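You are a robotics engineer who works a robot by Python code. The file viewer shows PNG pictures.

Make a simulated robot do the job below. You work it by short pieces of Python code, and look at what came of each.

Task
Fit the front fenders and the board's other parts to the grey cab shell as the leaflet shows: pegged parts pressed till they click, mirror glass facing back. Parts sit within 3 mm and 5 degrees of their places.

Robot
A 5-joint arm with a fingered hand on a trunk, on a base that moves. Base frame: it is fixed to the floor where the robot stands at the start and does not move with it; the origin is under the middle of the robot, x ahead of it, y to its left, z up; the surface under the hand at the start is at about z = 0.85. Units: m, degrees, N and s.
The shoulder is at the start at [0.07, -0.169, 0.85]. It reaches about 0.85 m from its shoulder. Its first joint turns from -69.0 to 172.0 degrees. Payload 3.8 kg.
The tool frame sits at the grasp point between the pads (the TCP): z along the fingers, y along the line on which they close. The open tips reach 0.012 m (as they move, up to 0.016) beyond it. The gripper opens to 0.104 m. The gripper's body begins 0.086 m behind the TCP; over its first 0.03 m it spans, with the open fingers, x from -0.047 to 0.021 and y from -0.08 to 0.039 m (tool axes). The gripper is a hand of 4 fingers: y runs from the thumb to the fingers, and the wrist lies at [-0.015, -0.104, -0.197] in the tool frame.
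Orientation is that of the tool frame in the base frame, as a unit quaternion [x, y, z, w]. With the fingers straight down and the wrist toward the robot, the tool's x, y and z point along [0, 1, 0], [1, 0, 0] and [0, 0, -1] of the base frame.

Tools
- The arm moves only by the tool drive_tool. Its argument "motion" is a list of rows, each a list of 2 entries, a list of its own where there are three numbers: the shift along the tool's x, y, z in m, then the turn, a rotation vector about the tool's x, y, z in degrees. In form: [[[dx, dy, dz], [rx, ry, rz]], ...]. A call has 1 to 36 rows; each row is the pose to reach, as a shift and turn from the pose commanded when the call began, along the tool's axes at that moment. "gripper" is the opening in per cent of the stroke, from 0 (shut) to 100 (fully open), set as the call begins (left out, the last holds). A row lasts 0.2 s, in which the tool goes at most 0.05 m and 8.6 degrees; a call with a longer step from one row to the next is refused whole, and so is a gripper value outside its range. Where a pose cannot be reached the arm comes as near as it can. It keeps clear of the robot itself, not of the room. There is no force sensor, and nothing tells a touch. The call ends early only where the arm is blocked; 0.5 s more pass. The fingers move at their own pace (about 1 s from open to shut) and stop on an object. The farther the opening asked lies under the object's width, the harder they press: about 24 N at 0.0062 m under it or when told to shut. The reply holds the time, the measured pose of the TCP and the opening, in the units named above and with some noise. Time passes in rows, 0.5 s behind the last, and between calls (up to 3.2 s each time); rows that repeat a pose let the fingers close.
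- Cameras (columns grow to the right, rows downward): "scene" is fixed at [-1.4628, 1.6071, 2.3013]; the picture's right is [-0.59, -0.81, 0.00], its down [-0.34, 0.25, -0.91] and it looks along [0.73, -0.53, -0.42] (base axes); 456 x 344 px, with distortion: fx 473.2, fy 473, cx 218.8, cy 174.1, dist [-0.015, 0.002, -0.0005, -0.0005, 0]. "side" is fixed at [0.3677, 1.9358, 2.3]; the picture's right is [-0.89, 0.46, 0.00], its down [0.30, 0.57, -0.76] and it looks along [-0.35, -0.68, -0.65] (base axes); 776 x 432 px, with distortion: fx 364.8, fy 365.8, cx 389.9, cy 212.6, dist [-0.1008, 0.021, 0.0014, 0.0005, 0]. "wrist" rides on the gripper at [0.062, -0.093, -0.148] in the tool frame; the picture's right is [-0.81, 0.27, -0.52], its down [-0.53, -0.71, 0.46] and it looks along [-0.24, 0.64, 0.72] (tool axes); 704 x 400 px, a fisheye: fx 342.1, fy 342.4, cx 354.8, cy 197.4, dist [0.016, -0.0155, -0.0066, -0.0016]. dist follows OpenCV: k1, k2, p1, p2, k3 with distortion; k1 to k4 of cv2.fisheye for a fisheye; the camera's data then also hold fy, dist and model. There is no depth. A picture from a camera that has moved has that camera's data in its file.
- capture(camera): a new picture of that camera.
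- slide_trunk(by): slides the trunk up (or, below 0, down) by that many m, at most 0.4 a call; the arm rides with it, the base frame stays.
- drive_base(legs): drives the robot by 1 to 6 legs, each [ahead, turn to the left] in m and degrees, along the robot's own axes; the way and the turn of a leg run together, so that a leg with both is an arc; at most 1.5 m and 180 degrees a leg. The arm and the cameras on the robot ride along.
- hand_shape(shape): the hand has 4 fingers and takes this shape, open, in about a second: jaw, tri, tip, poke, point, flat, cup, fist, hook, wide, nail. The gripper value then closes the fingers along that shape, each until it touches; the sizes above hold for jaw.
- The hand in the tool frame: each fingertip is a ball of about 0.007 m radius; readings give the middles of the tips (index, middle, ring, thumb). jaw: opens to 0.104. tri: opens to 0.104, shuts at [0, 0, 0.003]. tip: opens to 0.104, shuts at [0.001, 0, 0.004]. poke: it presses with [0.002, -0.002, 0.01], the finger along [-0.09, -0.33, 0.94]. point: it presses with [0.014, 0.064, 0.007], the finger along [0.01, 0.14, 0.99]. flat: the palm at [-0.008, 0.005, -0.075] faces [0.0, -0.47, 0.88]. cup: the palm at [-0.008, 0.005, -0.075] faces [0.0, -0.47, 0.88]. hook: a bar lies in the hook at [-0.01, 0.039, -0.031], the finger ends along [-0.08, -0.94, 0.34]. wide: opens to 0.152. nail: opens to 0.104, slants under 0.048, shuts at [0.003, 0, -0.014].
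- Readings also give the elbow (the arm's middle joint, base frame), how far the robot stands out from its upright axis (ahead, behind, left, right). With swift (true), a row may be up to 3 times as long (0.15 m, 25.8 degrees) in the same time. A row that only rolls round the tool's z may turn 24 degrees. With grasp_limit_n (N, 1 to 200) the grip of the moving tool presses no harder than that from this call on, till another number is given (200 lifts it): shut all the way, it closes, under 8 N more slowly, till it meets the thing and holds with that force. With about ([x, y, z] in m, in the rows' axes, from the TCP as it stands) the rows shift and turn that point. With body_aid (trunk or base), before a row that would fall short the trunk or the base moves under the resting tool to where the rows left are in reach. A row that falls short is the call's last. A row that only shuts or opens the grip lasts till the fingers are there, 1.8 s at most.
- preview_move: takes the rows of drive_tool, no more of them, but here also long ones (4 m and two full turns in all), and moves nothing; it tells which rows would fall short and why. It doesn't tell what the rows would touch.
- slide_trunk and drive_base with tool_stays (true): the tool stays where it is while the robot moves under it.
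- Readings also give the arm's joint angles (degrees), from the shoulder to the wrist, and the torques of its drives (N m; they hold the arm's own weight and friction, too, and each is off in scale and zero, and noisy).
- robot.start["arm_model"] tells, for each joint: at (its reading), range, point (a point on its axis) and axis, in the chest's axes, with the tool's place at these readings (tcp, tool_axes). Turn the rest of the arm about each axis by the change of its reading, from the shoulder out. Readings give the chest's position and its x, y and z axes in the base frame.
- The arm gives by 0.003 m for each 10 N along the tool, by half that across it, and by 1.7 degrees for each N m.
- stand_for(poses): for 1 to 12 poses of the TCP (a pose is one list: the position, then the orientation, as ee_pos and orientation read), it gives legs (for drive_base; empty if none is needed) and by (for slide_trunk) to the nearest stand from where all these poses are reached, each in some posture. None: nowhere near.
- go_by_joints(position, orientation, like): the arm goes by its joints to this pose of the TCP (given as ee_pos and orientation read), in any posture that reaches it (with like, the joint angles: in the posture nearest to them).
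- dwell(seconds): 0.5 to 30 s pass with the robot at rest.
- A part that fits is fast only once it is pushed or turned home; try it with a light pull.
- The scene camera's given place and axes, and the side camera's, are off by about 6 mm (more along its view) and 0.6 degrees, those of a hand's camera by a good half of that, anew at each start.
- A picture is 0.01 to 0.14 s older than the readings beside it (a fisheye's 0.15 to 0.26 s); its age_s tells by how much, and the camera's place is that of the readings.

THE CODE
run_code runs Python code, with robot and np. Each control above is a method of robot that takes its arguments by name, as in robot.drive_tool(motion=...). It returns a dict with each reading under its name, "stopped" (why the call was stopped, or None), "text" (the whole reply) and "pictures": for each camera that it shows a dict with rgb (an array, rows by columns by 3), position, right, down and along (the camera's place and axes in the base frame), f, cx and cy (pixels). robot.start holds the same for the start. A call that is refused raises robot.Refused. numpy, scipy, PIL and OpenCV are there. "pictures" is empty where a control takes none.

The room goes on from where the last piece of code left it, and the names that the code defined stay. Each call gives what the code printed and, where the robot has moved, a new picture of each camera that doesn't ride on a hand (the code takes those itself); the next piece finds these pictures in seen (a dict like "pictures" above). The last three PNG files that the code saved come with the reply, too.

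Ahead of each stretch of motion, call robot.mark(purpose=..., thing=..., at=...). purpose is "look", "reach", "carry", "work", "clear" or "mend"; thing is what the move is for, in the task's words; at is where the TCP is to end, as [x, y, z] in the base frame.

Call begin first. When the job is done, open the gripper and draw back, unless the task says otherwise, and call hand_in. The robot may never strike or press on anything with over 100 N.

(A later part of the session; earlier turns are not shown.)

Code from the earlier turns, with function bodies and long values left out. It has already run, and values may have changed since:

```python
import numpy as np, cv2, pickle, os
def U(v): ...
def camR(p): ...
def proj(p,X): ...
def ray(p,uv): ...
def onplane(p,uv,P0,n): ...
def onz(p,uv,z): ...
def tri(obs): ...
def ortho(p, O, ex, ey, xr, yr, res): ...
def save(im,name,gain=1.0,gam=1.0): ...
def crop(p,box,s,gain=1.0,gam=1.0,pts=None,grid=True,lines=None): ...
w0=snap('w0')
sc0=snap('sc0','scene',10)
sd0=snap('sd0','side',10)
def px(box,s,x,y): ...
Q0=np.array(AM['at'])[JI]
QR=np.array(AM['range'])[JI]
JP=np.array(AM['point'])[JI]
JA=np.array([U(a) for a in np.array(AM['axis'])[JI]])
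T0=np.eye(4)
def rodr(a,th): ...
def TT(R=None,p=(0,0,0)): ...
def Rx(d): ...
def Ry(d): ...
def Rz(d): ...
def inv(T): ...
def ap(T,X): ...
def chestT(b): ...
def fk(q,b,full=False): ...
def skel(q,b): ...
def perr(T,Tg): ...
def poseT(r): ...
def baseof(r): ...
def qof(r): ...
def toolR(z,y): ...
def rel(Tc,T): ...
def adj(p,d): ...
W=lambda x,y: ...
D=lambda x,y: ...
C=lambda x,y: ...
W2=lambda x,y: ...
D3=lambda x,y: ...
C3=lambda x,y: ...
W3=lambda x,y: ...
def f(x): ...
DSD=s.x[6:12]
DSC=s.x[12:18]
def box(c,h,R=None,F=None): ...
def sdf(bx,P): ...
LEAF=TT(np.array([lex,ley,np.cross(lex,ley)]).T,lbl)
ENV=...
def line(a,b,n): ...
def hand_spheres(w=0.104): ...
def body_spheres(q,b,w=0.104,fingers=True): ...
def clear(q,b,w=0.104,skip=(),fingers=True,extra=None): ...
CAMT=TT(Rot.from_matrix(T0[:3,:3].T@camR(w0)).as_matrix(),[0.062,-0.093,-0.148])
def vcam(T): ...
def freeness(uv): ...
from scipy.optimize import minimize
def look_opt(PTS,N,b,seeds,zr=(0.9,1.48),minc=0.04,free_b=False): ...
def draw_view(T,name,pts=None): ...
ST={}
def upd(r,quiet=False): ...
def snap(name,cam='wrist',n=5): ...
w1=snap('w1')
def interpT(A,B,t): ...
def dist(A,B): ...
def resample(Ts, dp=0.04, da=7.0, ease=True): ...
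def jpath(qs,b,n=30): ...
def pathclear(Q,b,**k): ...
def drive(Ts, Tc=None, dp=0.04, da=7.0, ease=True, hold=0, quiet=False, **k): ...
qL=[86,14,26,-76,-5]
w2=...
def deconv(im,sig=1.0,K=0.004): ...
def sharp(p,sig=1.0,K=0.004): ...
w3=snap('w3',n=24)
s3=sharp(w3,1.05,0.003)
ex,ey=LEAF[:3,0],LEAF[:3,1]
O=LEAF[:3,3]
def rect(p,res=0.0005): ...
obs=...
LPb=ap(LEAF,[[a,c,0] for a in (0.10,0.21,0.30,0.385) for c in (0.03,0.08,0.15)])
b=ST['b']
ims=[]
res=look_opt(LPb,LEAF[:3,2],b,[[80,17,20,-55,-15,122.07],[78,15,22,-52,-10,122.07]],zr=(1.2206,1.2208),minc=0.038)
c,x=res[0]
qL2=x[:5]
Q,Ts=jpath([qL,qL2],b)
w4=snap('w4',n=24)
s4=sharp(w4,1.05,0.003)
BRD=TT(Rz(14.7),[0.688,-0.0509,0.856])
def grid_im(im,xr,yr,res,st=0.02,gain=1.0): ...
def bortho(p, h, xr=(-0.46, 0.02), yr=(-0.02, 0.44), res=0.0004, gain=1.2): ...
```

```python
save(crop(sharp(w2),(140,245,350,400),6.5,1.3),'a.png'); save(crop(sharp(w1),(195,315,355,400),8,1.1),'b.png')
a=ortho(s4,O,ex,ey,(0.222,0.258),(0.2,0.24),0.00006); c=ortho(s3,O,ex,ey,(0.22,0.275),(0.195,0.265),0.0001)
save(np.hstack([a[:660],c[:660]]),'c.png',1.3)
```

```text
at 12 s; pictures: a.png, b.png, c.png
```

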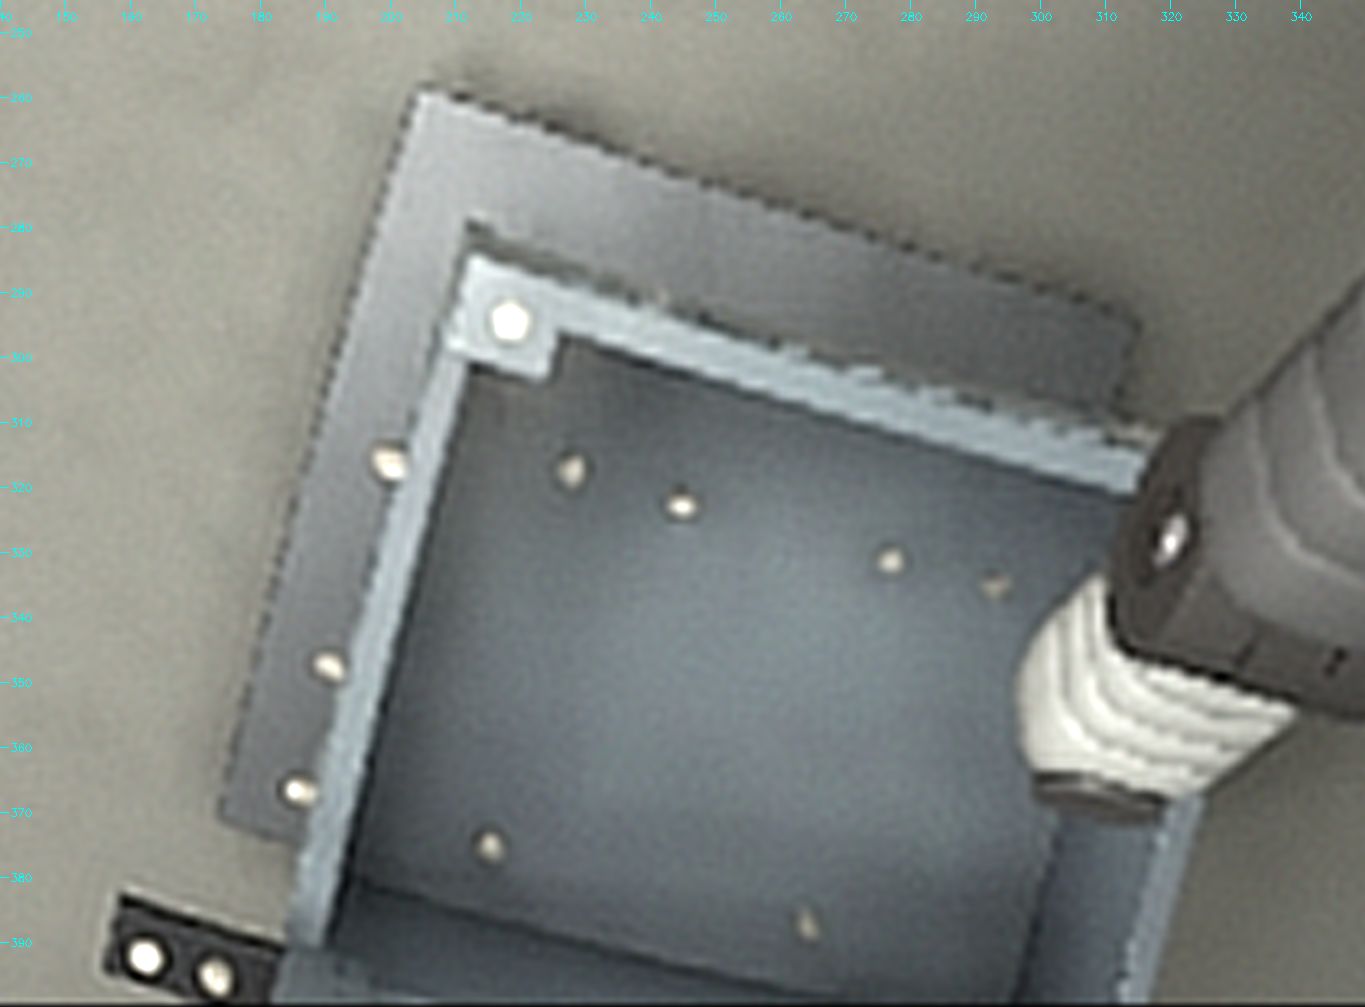

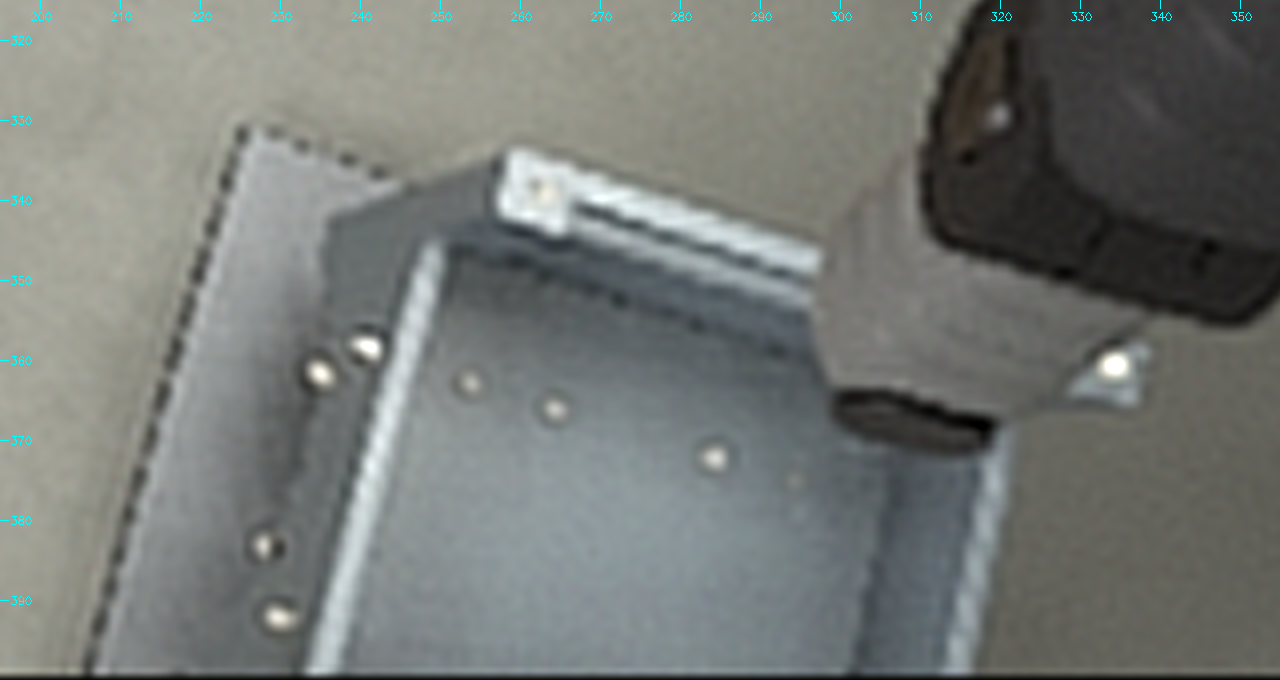

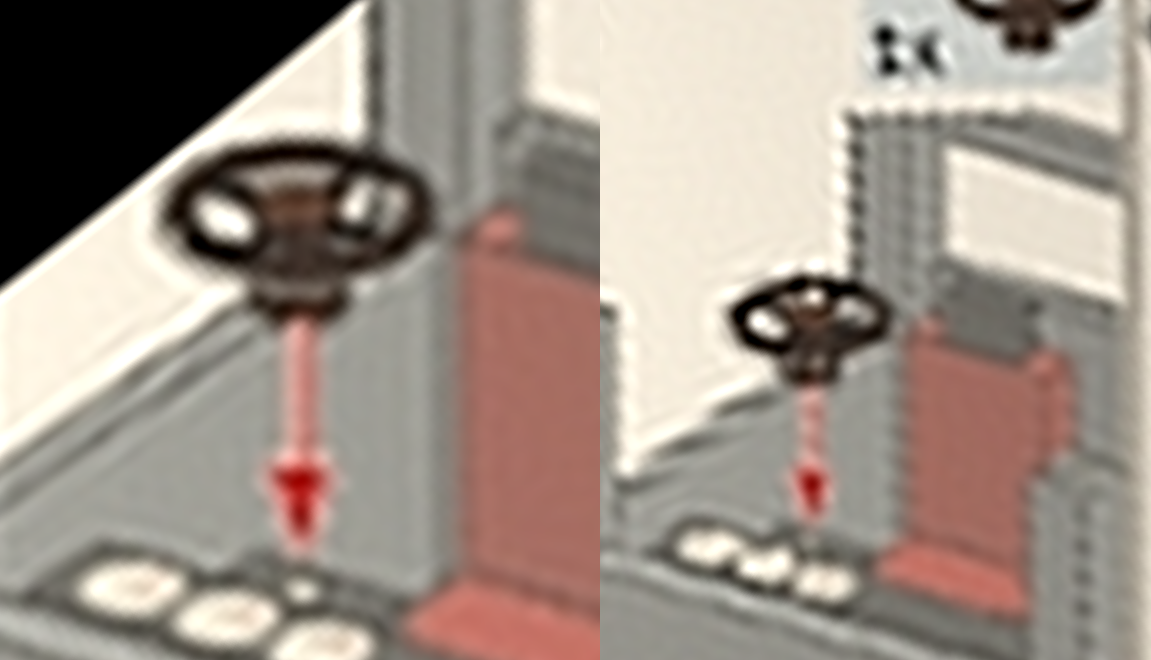

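```python
A=lambda x,y:(w2,(140+x/6.5,245+y/6.5)); B=lambda x,y:(w1,(195+x/8,315+y/8)); E=lambda x,y:(w0,(250+x/3.6,150+y/3.6))
for n,o in {'top rl':[A(510,321),B(541,192)],'s1':[A(572,470),B(471,384)],'s2':[A(682,505),B(556,409)],'s3':[A(891,560),B(714,457)],'s4':[A(994,584),B(795,479)],
 'plate fl':[A(420,88),B(243,125),E(268,173)],'fender peg r':[B(320,373),E(430,205)],'fender peg f':[B(264,545),E(398,323),A(328,665)],'door r':[B(366,347),A(390,464)],'door f':[B(278,617),A(298,790)]}.items():
    print(n,*tri(o))
```

```text
top rl [ 0.7915 -0.2037  1.0831] [ 0.1  0.2 -0.2 -0.3]
s1 [ 0.7642 -0.2315  0.973 ] [ 0.1  0.2 -0.2 -0.3]
s2 [ 0.7672 -0.2529  0.9754] [ 0.1  0.1 -0.1 -0.1]
s3 [ 0.7734 -0.2952  0.9726] [ 0.1  0.1 -0.2 -0.2]
s4 [ 0.7767 -0.3165  0.9726] [ 0.3  0.2 -0.4 -0.3]
plate fl [ 0.8191 -0.1705  0.8578] [-0.7 -0.5  0.4  0.   0.3  0.5]
fender peg r [ 0.749  -0.1969  0.9781] [ 0.1  0.1 -0.1 -0.1]
fender peg f [ 0.7075 -0.2034  0.969 ] [ 0.8 -0.7 -0.1  0.3 -0.5  0.2]
door r [ 0.7553 -0.1984  1.0095] [ 0.1  0.1 -0.1 -0.1]
door f [ 0.6899 -0.2064  0.9963] [-0.1 -0.1  0.1  0.1]
at 12 s; pictures: none, as the robot has not moved
```

```python
CAB=TT(Rz(8.4),[0.734,-0.279,0.968])
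ENV['cab']=box([0,0,0.0],[0.08,0.085,0.122],F=CAB); ENV['brk']=box([-0.058,0,0.085],[0.012,0.11,0.01],F=CAB)
Ptop=ap(CAB,[[x,y,z] for x,y,z in [(0.07,0.075,0.115),(0.07,-0.075,0.115),(-0.07,0.1,0.115),(-0.07,-0.1,0.115),(0.03,0.04,0),(0.03,-0.04,0),(-0.05,0.03,0),(-0.05,-0.03,0)]])
Pfr=ap(CAB,[[-0.075,y,z] for y in (-0.08,0,0.08) for z in (-0.06,0.03,0.115)])
Pl=ap(CAB,[[x,0.08,z] for x in (-0.075,0,0.075) for z in (-0.06,0.02,0.1)])
b=ST['b']; ims=[]; RES={}
for nm,P,N,fb in (('top',Ptop,U([-0.1,0,1]),False),('front',Pfr,-CAB[:3,0],False),('left',Pl,CAB[:3,1],True)):
    res=look_opt(P,N,b,[[50,10,70,-100,0,140],[10,15,100,-70,0,140],[30,-10,70,-70,60,140],[0,25,90,-40,-40,140],[30,-15,50,-50,120,140]],zr=(1.399,1.401),minc=0.04,free_b=fb)
    RES[nm]=res
    for c,x in res[:2]:
        bb=np.r_[b[:2],x[6] if fb else b[2],x[5]/100]; T=fk(x[:5],bb); p=vcam(T); print(nm,round(c,3),x.round(1),T[:3,3],ap(inv(CAB),p['position']),clear(x[:5],bb),freeness(proj(p,P)).min()); ims.append(draw_view(T,'',P))
save(np.vstack([np.hstack(ims[i:i+2]) for i in (0,2,4)]),'a.png')
```

```text
top 0.299 [  48.5   22.4   69.8 -111.    -2.7  140.1    0.1] [ 0.7473 -0.3875  1.1106] [ 0.0266 -0.0076  0.2949] (np.float64(0.037908556255815594), 'cab') -39.135567
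top 0.3 [ -62.   129.   123.7  -26.4 -124.3  140.1    0.1] [ 0.6035 -0.2787  1.0243] [-0.153  -0.0265  0.2344] (np.float64(0.037965010730245795), 'cab') -11.357537
front 0.312 [ -6.6  42.1 130.8 -61.6  -2.3 139.9   0.1] [ 0.676  -0.3521  1.125 ] [-0.2085  0.0533  0.1876] (np.float64(0.03798692875349397), 'cab') -13.955384
front 0.378 [-32.9  46.7 117.9 -35.2 -28.9 140.1   0.1] [ 0.5642 -0.3889  0.9553] [-0.3448 -0.014   0.0478] (np.float64(0.036739894087779855), 'cab') -52.61579
left 0.289 [  32.3   22.9   56.7 -111.  -105.6  140.1   34.5] [ 0.7953 -0.1276  0.9483] [0.0683 0.1979 0.1562] (np.float64(0.036072982590836244), 'cab') -18.154194
left 0.372 [  40.3    5.8   52.  -111.   105.3  140.1   14.8] [ 0.7597 -0.0605  0.9267] [0.1667 0.1982 0.1079] (np.float64(0.03936153000753385), 'bench') -39.489475
at 12 s; pictures: a.png
```

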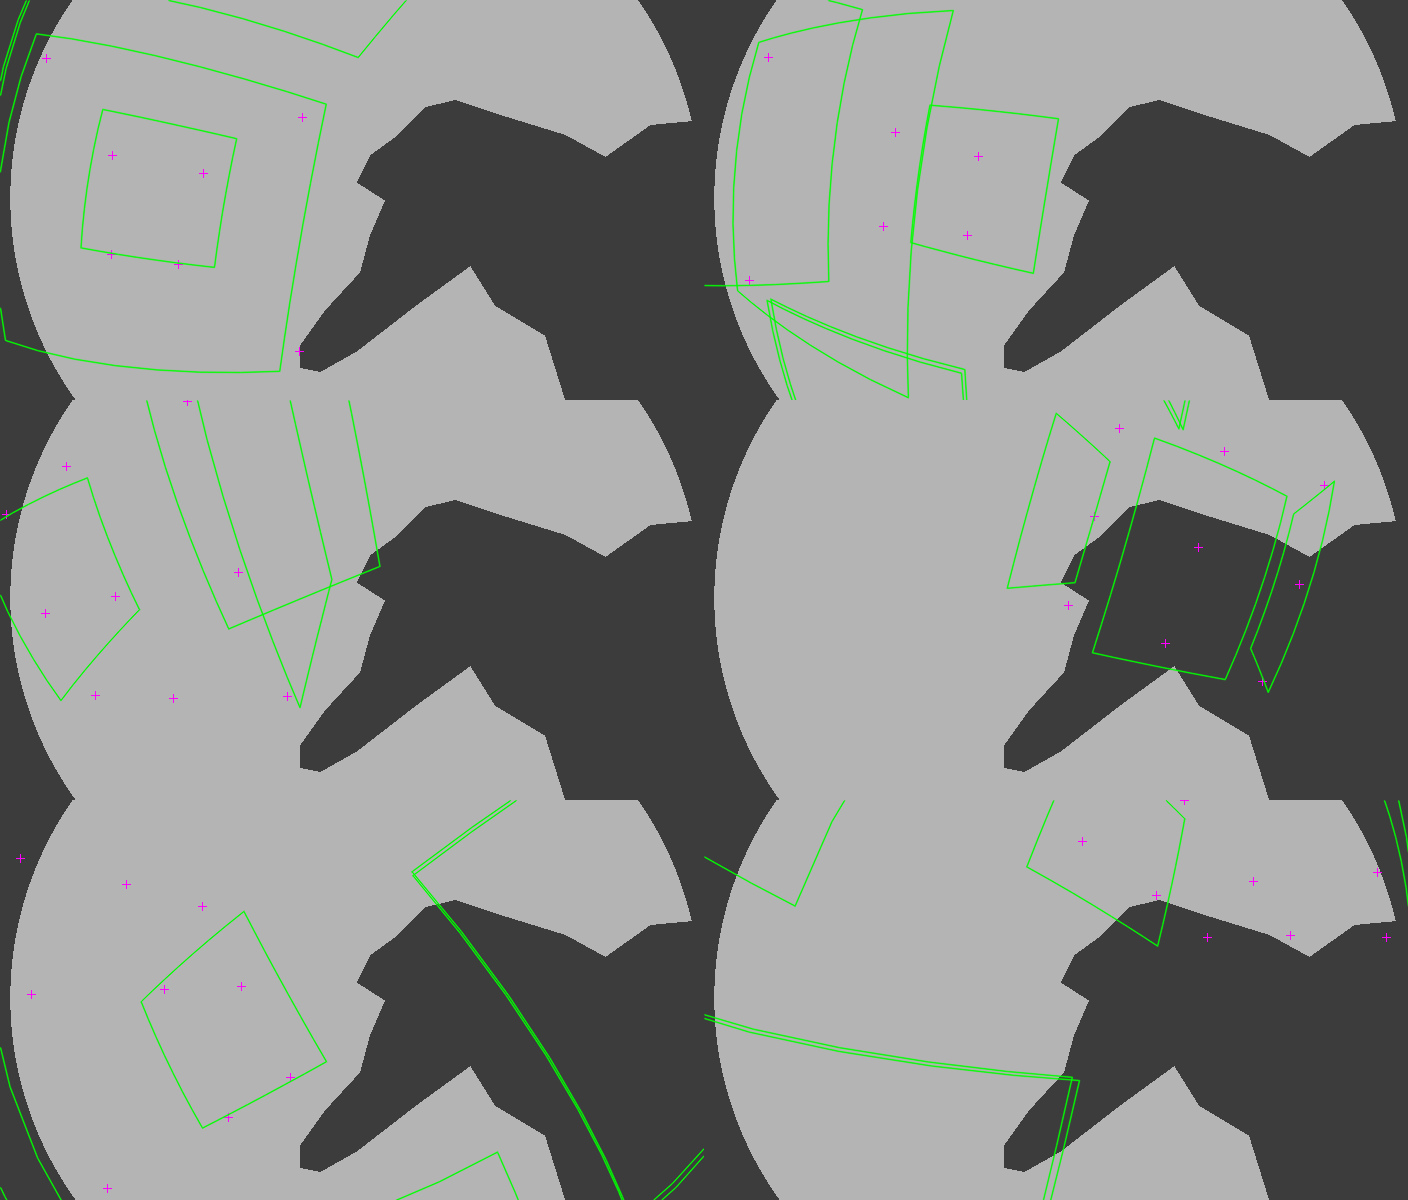

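```python
def camchk(p):
    return (p['position']-ap(ST['T'],CAMT[:3,3]))*1000,(p['position']-ap(fk(ST['q'],ST['b']),CAMT[:3,3]))*1000
b2=np.r_[b[:3],1.40]
v1=[50,21,72,-110,-3]; v2=[14,33,112,-96,-2]; v3=[-12,42,127,-58,-4]
print([pathclear(jpath(pp,b2)[0],b2) for pp in ([ST['q'],v1],[v1,v2],[v2,v3])], min(clear(ST['q'],np.r_[b[:3],z]) for z in np.linspace(1.22,1.4,10)))
ims=[draw_view(fk(v,b2),'',np.r_[Ptop,Pfr]) for v in (v1,v2,v3,v3)]
save(np.vstack([np.hstack(ims[:2]),np.hstack(ims[2:4])]),'a.png')
for v in (v1,v2,v3): print(fk(v,b2)[:3,3],ap(inv(CAB),vcam(fk(v,b2))['position']),skel(v,b2)[1])
```

```text
[(np.float64(0.028706639861867424), 'cab'), (np.float64(0.017794647486047924), 'cab'), (np.float64(-0.021464079137846863), 'cab')] (np.float64(0.036324758342798615), 'leaf')
[ 0.7663 -0.3737  1.1295] [0.0322 0.0058 0.3142] [ 0.5094 -0.2906  1.2191]
[ 0.6677 -0.42    1.08  ] [-0.1258  0.023   0.2094] [ 0.3454 -0.3541  1.131 ]
[ 0.6553 -0.3638  1.0729] [-0.2279  0.0437  0.1493] [ 0.2243 -0.3965  1.1471]
at 12 s; pictures: a.png
```

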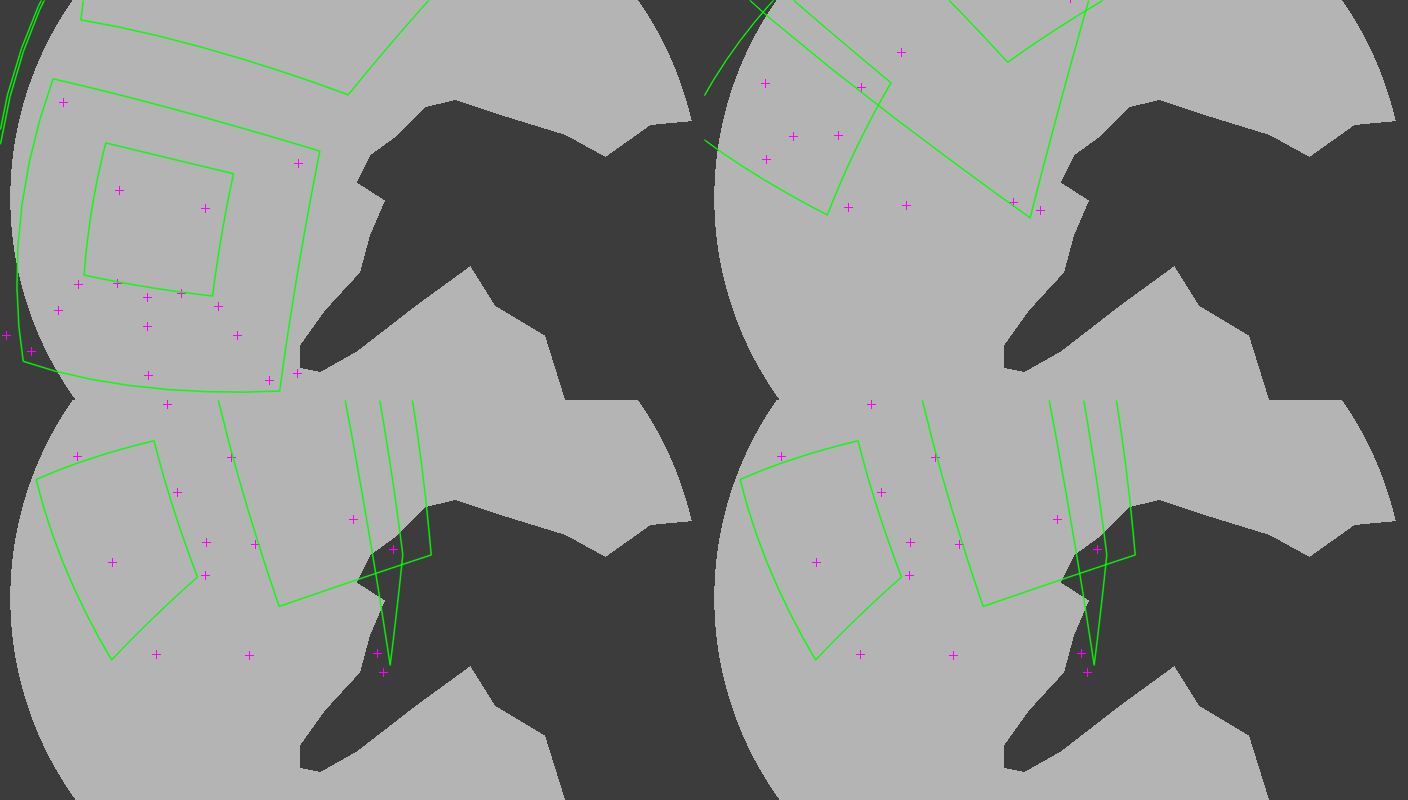

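```python
lib4=r'''
def rodv(a,th):
    K=np.array([[0,-a[2],a[1]],[a[2],0,-a[0]],[-a[1],a[0],0]]); return np.eye(3)+np.sin(th)[:,None,None]*K+(1-np.cos(th))[:,None,None]*(K@K)
def fkv(Q,Bs):
    Q=np.atleast_2d(Q); n=len(Q); Bs=np.broadcast_to(np.array(Bs,float),(n,4))
    R=rodv([0,0,1],np.radians(Bs[:,2])); p=Bs[:,[0,1,3]].copy(); sk=[]
    for i in range(5):
        Ri=rodv(JA[i],np.radians(Q[:,i]-Q0[i])); p=p+np.einsum('nij,nj->ni',R,JP[i]-Ri@JP[i]); R=R@Ri
        if i<3: sk.append(p+R@JP[i+1])
    return R@T0[:3,:3],p+R@T0[:3,3],np.stack(sk,1)
_t7=np.linspace(0,1,7)[None,:,None]
def clearv(Q,Bs,w=0.104,skip=(),fingers=True,extra=None,H=None,each=False):
    R,p,s=fkv(Q,Bs)
    if H is None: H=hand_spheres(w)
    if not fingers: H=H[H[:,2]<-0.03]
    if extra is not None: H=np.r_[H,extra]
    P=np.concatenate([s[:,:1]*(1-_t7)+s[:,1:2]*_t7,s[:,1:2]*(1-_t7)+s[:,2:3]*_t7,np.einsum('nij,kj->nki',R,H[:,:3])+p[:,None]],1); r=np.r_[[0.055]*7,[0.045]*7,H[:,3]]
    d={k:(sdf(v,P)-r).min(1) for k,v in ENV.items() if k not in skip}
    if each: return {k:round(float(v.min()),4) for k,v in d.items() if v.min()<0.06}
    return np.min(list(d.values()),0)
from scipy.interpolate import CubicSpline
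def plan(qa,qb,b,minc=0.04,nv=2,n=41,init=None,**k):
    qa=np.array(qa,float); qb=np.array(qb,float); t=np.linspace(0,1,n); tk=np.linspace(0,1,nv+2)
    if 'H' not in k: k['H']=hand_spheres(k.pop('w',0.104))
    ca,cb=clearv([qa,qb],b,**k)
    def path(x): return CubicSpline(tk,np.r_[[qa],x.reshape(nv,5),[qb]],bc_type='natural')(t)
    def cost(x):
        Q=path(x); R,p,s=fkv(Q,b); c=clearv(Q,b,**k)
        need=np.minimum(minc,np.minimum(ca+0.5*np.linalg.norm(p-p[0],axis=1),cb+0.5*np.linalg.norm(p-p[-1],axis=1)))
        lim=np.maximum(QR[:,0]+1-Q[1:-1],0)+np.maximum(Q[1:-1]-QR[:,1]+1,0)
        return n*(np.sum(np.diff(p,axis=0)**2)+2e-5*np.sum(np.diff(Q,axis=0)**2))+3000*np.mean(np.maximum(need-c,0)**2)+0.02*np.mean(lim**2)*5
    x0=np.linspace(qa,qb,nv+2)[1:-1].ravel() if init is None else np.array(init,float).ravel()
    s=minimize(cost,x0,method='BFGS',options=dict(maxiter=80,eps=1e-3,gtol=1e-6))
    Q=path(s.x); return Q,[fk(q,b) for q in Q]
'''
open('lib4.py','w').write(lib4); exec(lib4)
b2=np.r_[b[:3],1.44]
ims=[];VV=[]
for nm,P,N,sd in (('top',Ptop,U([-0.15,0,1]),[50,21,72,-110,-3]),('tf',np.r_[Ptop[:6],Pfr],U([-0.7,0,0.7]),[14,33,112,-96,-2]),('front',Pfr,U([-1,-0.15,0]),[-12,42,127,-58,-4])):
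    c,x=look_opt(P,N,b2,[sd+[144]],zr=(1.4399,1.4401),minc=0.055)[0]
    T=fk(x[:5],b2); p=vcam(T); print(nm,round(c,3),x.round(1),T[:3,3],ap(inv(CAB),p['position']),clear(x[:5],b2),freeness(proj(p,P)).min()); ims.append(draw_view(T,'',P)); VV.append(x[:5])
save(np.vstack([np.hstack(ims[:2]),np.hstack([ims[2],ims[2]])]),'a.png')
prev=ST['q']; PP=[]
for v in VV:
    Q,Ts=plan(prev,v,b2,0.05); PP.append(Ts); print(clearv(Q,b2,each=True),len(resample(Ts))); prev=v
```

```text
top 0.31 [  44.7   23.9   70.5 -111.    -3.3  144.     0.1] [ 0.7238 -0.4026  1.124 ] [ 0.0113 -0.0173  0.3048] (np.float64(0.05103991898884389), 'cab') -36.312466
tf 0.276 [  0.4  33.1 127.7 -73.7  -8.8 144.    0.1] [ 0.6785 -0.3515  1.146 ] [-0.1863  0.0665  0.2313] (np.float64(0.053500562319635854), 'cab') -8.407057
front 0.33 [-11.4  42.3 129.  -53.9  -4.6 144.    0.1] [ 0.6685 -0.3456  1.1385] [-0.2238  0.0495  0.2011] (np.float64(0.0497916432192811), 'cab') 1.5701162
{'cab': 0.051} 8
{'cab': 0.0496} 10
{'cab': 0.0498} 2
at 12 s; pictures: a.png
```

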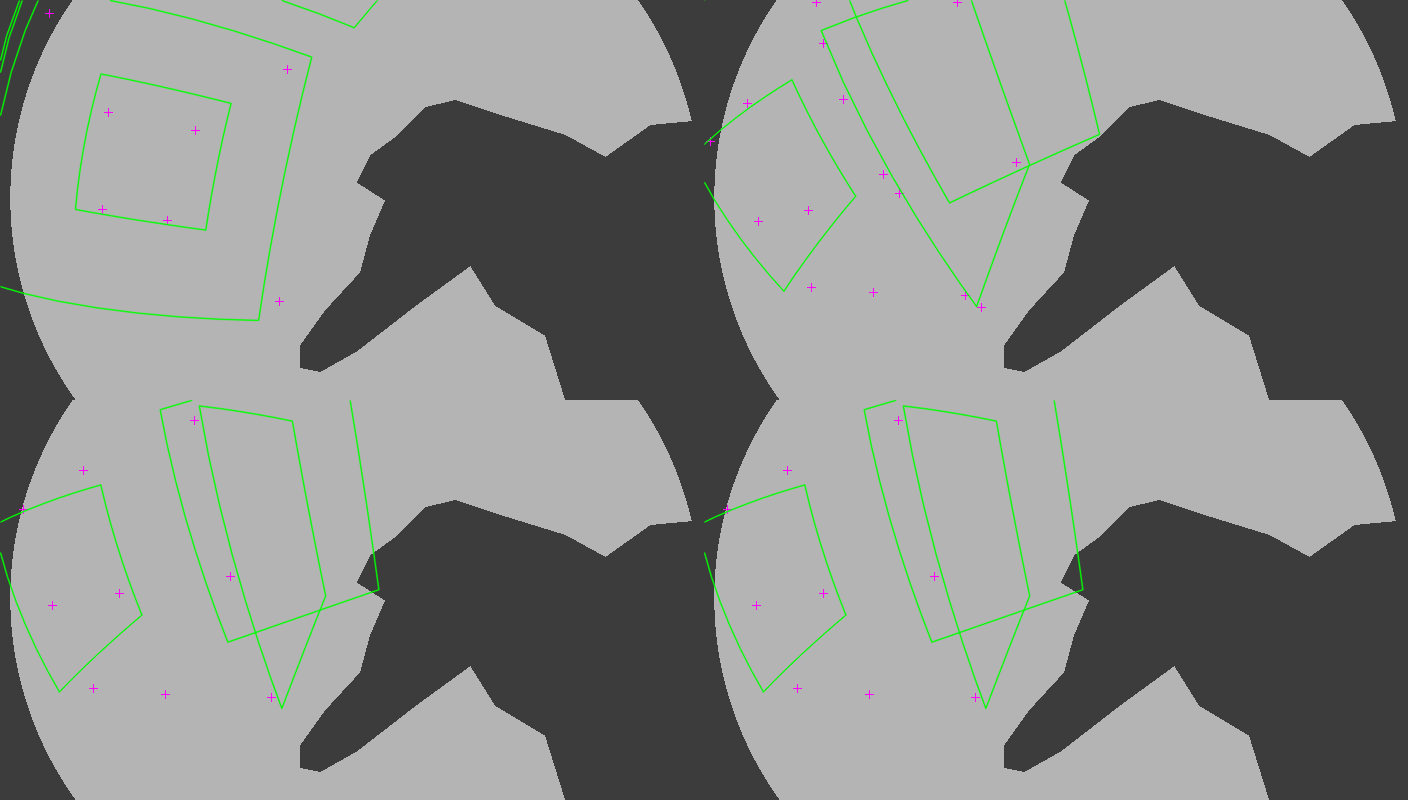

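```python
print(clearv(np.tile(ST['q'],(10,1)),np.c_[np.tile(b[:3],(10,1)),np.linspace(1.22,1.44,10)],each=True))
robot.mark(purpose='look',thing='grey cab shell',at=fk(VV[2],b2)[:3,3].tolist())
upd(robot.slide_trunk(by=0.22)); b=ST['b']
Q,Ts=plan(ST['q'],VV[0],b,0.05); drive(Ts); w5=snap('w5',n=8); print(camchk(w5))
Q,Ts=plan(VV[0],VV[2],b,0.05); print(clearv(Q,b,each=True))
drive(Ts[:19]); w6=snap('w6',n=8); print(camchk(w6))
drive(Ts[18:]); w7=snap('w7',n=8); print(camchk(w7))
for n,p in zip('abc',(w5,w6,w7)): save(crop(sharp(p),(0,0,420,400),3,1.3),n+'.png')
```

```text
{'leaf': 0.0363, 'cab': 0.055}
t 15.6 stop None tcp [0.9667, -0.3875, 1.2413] q [ 80.   16.9  18.5 -54.3 -14.9] b [0.1786 0.     0.0917 1.4377] w 0.1039 tq [20.9   0.79  8.73  1.11  0.16]
t 17.7 stop None tcp [0.7238, -0.4047, 1.1248] q [  44.7   24.1   70.9 -111.2   -3.4] b [0.1785 0.0003 0.0917 1.4377] w 0.1039 tq [16.46  6.22  6.87  0.31  0.01]
    joints allow a turn about the tool's z of : [0.0, 0.0]
   err mm [-1.5 -2.1  3.1] deg [-0.2 -0.3 -0. ]
(array([ 3.0107,  0.36  , -1.9721]), array([ 1.8257, -0.8313, -1.4292]))
{'cab': 0.0471}
t 19.5 stop None tcp [0.7186, -0.4188, 1.1415] q [ 20.9  30.6 106.2 -91.   -5.7] b [ 0.1779 -0.      0.0917  1.4379] w 0.1039 tq [11.54  7.24  6.51  0.81  0.05]
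    joints allow a turn about the tool's z of : [0.0, 0.0]
   err mm [ 0.4 -0.8  3.1] deg [-0.3  0.1  0.3]
(array([ 1.1643, -1.2589, -0.9976]), array([ 1.2979, -1.0154,  0.2034]))
t 21.4 stop None tcp [0.669, -0.3451, 1.1376] q [-11.6  42.6 129.1 -53.8  -4.6] b [0.1783 0.0002 0.0917 1.4379] w 0.1039 tq [4.18 8.91 6.77 0.98 0.07]
    joints allow a turn about the tool's z of : [0.0, 0.0]
   err mm [-1.   0.5  1.4] deg [-0.2 -0.1  0.2]
(array([ 1.5235, -1.4775, -1.6615]), array([ 1.1859, -0.9869, -1.1538]))
at 21 s; pictures: scene, side, a.png, b.png, c.png
```

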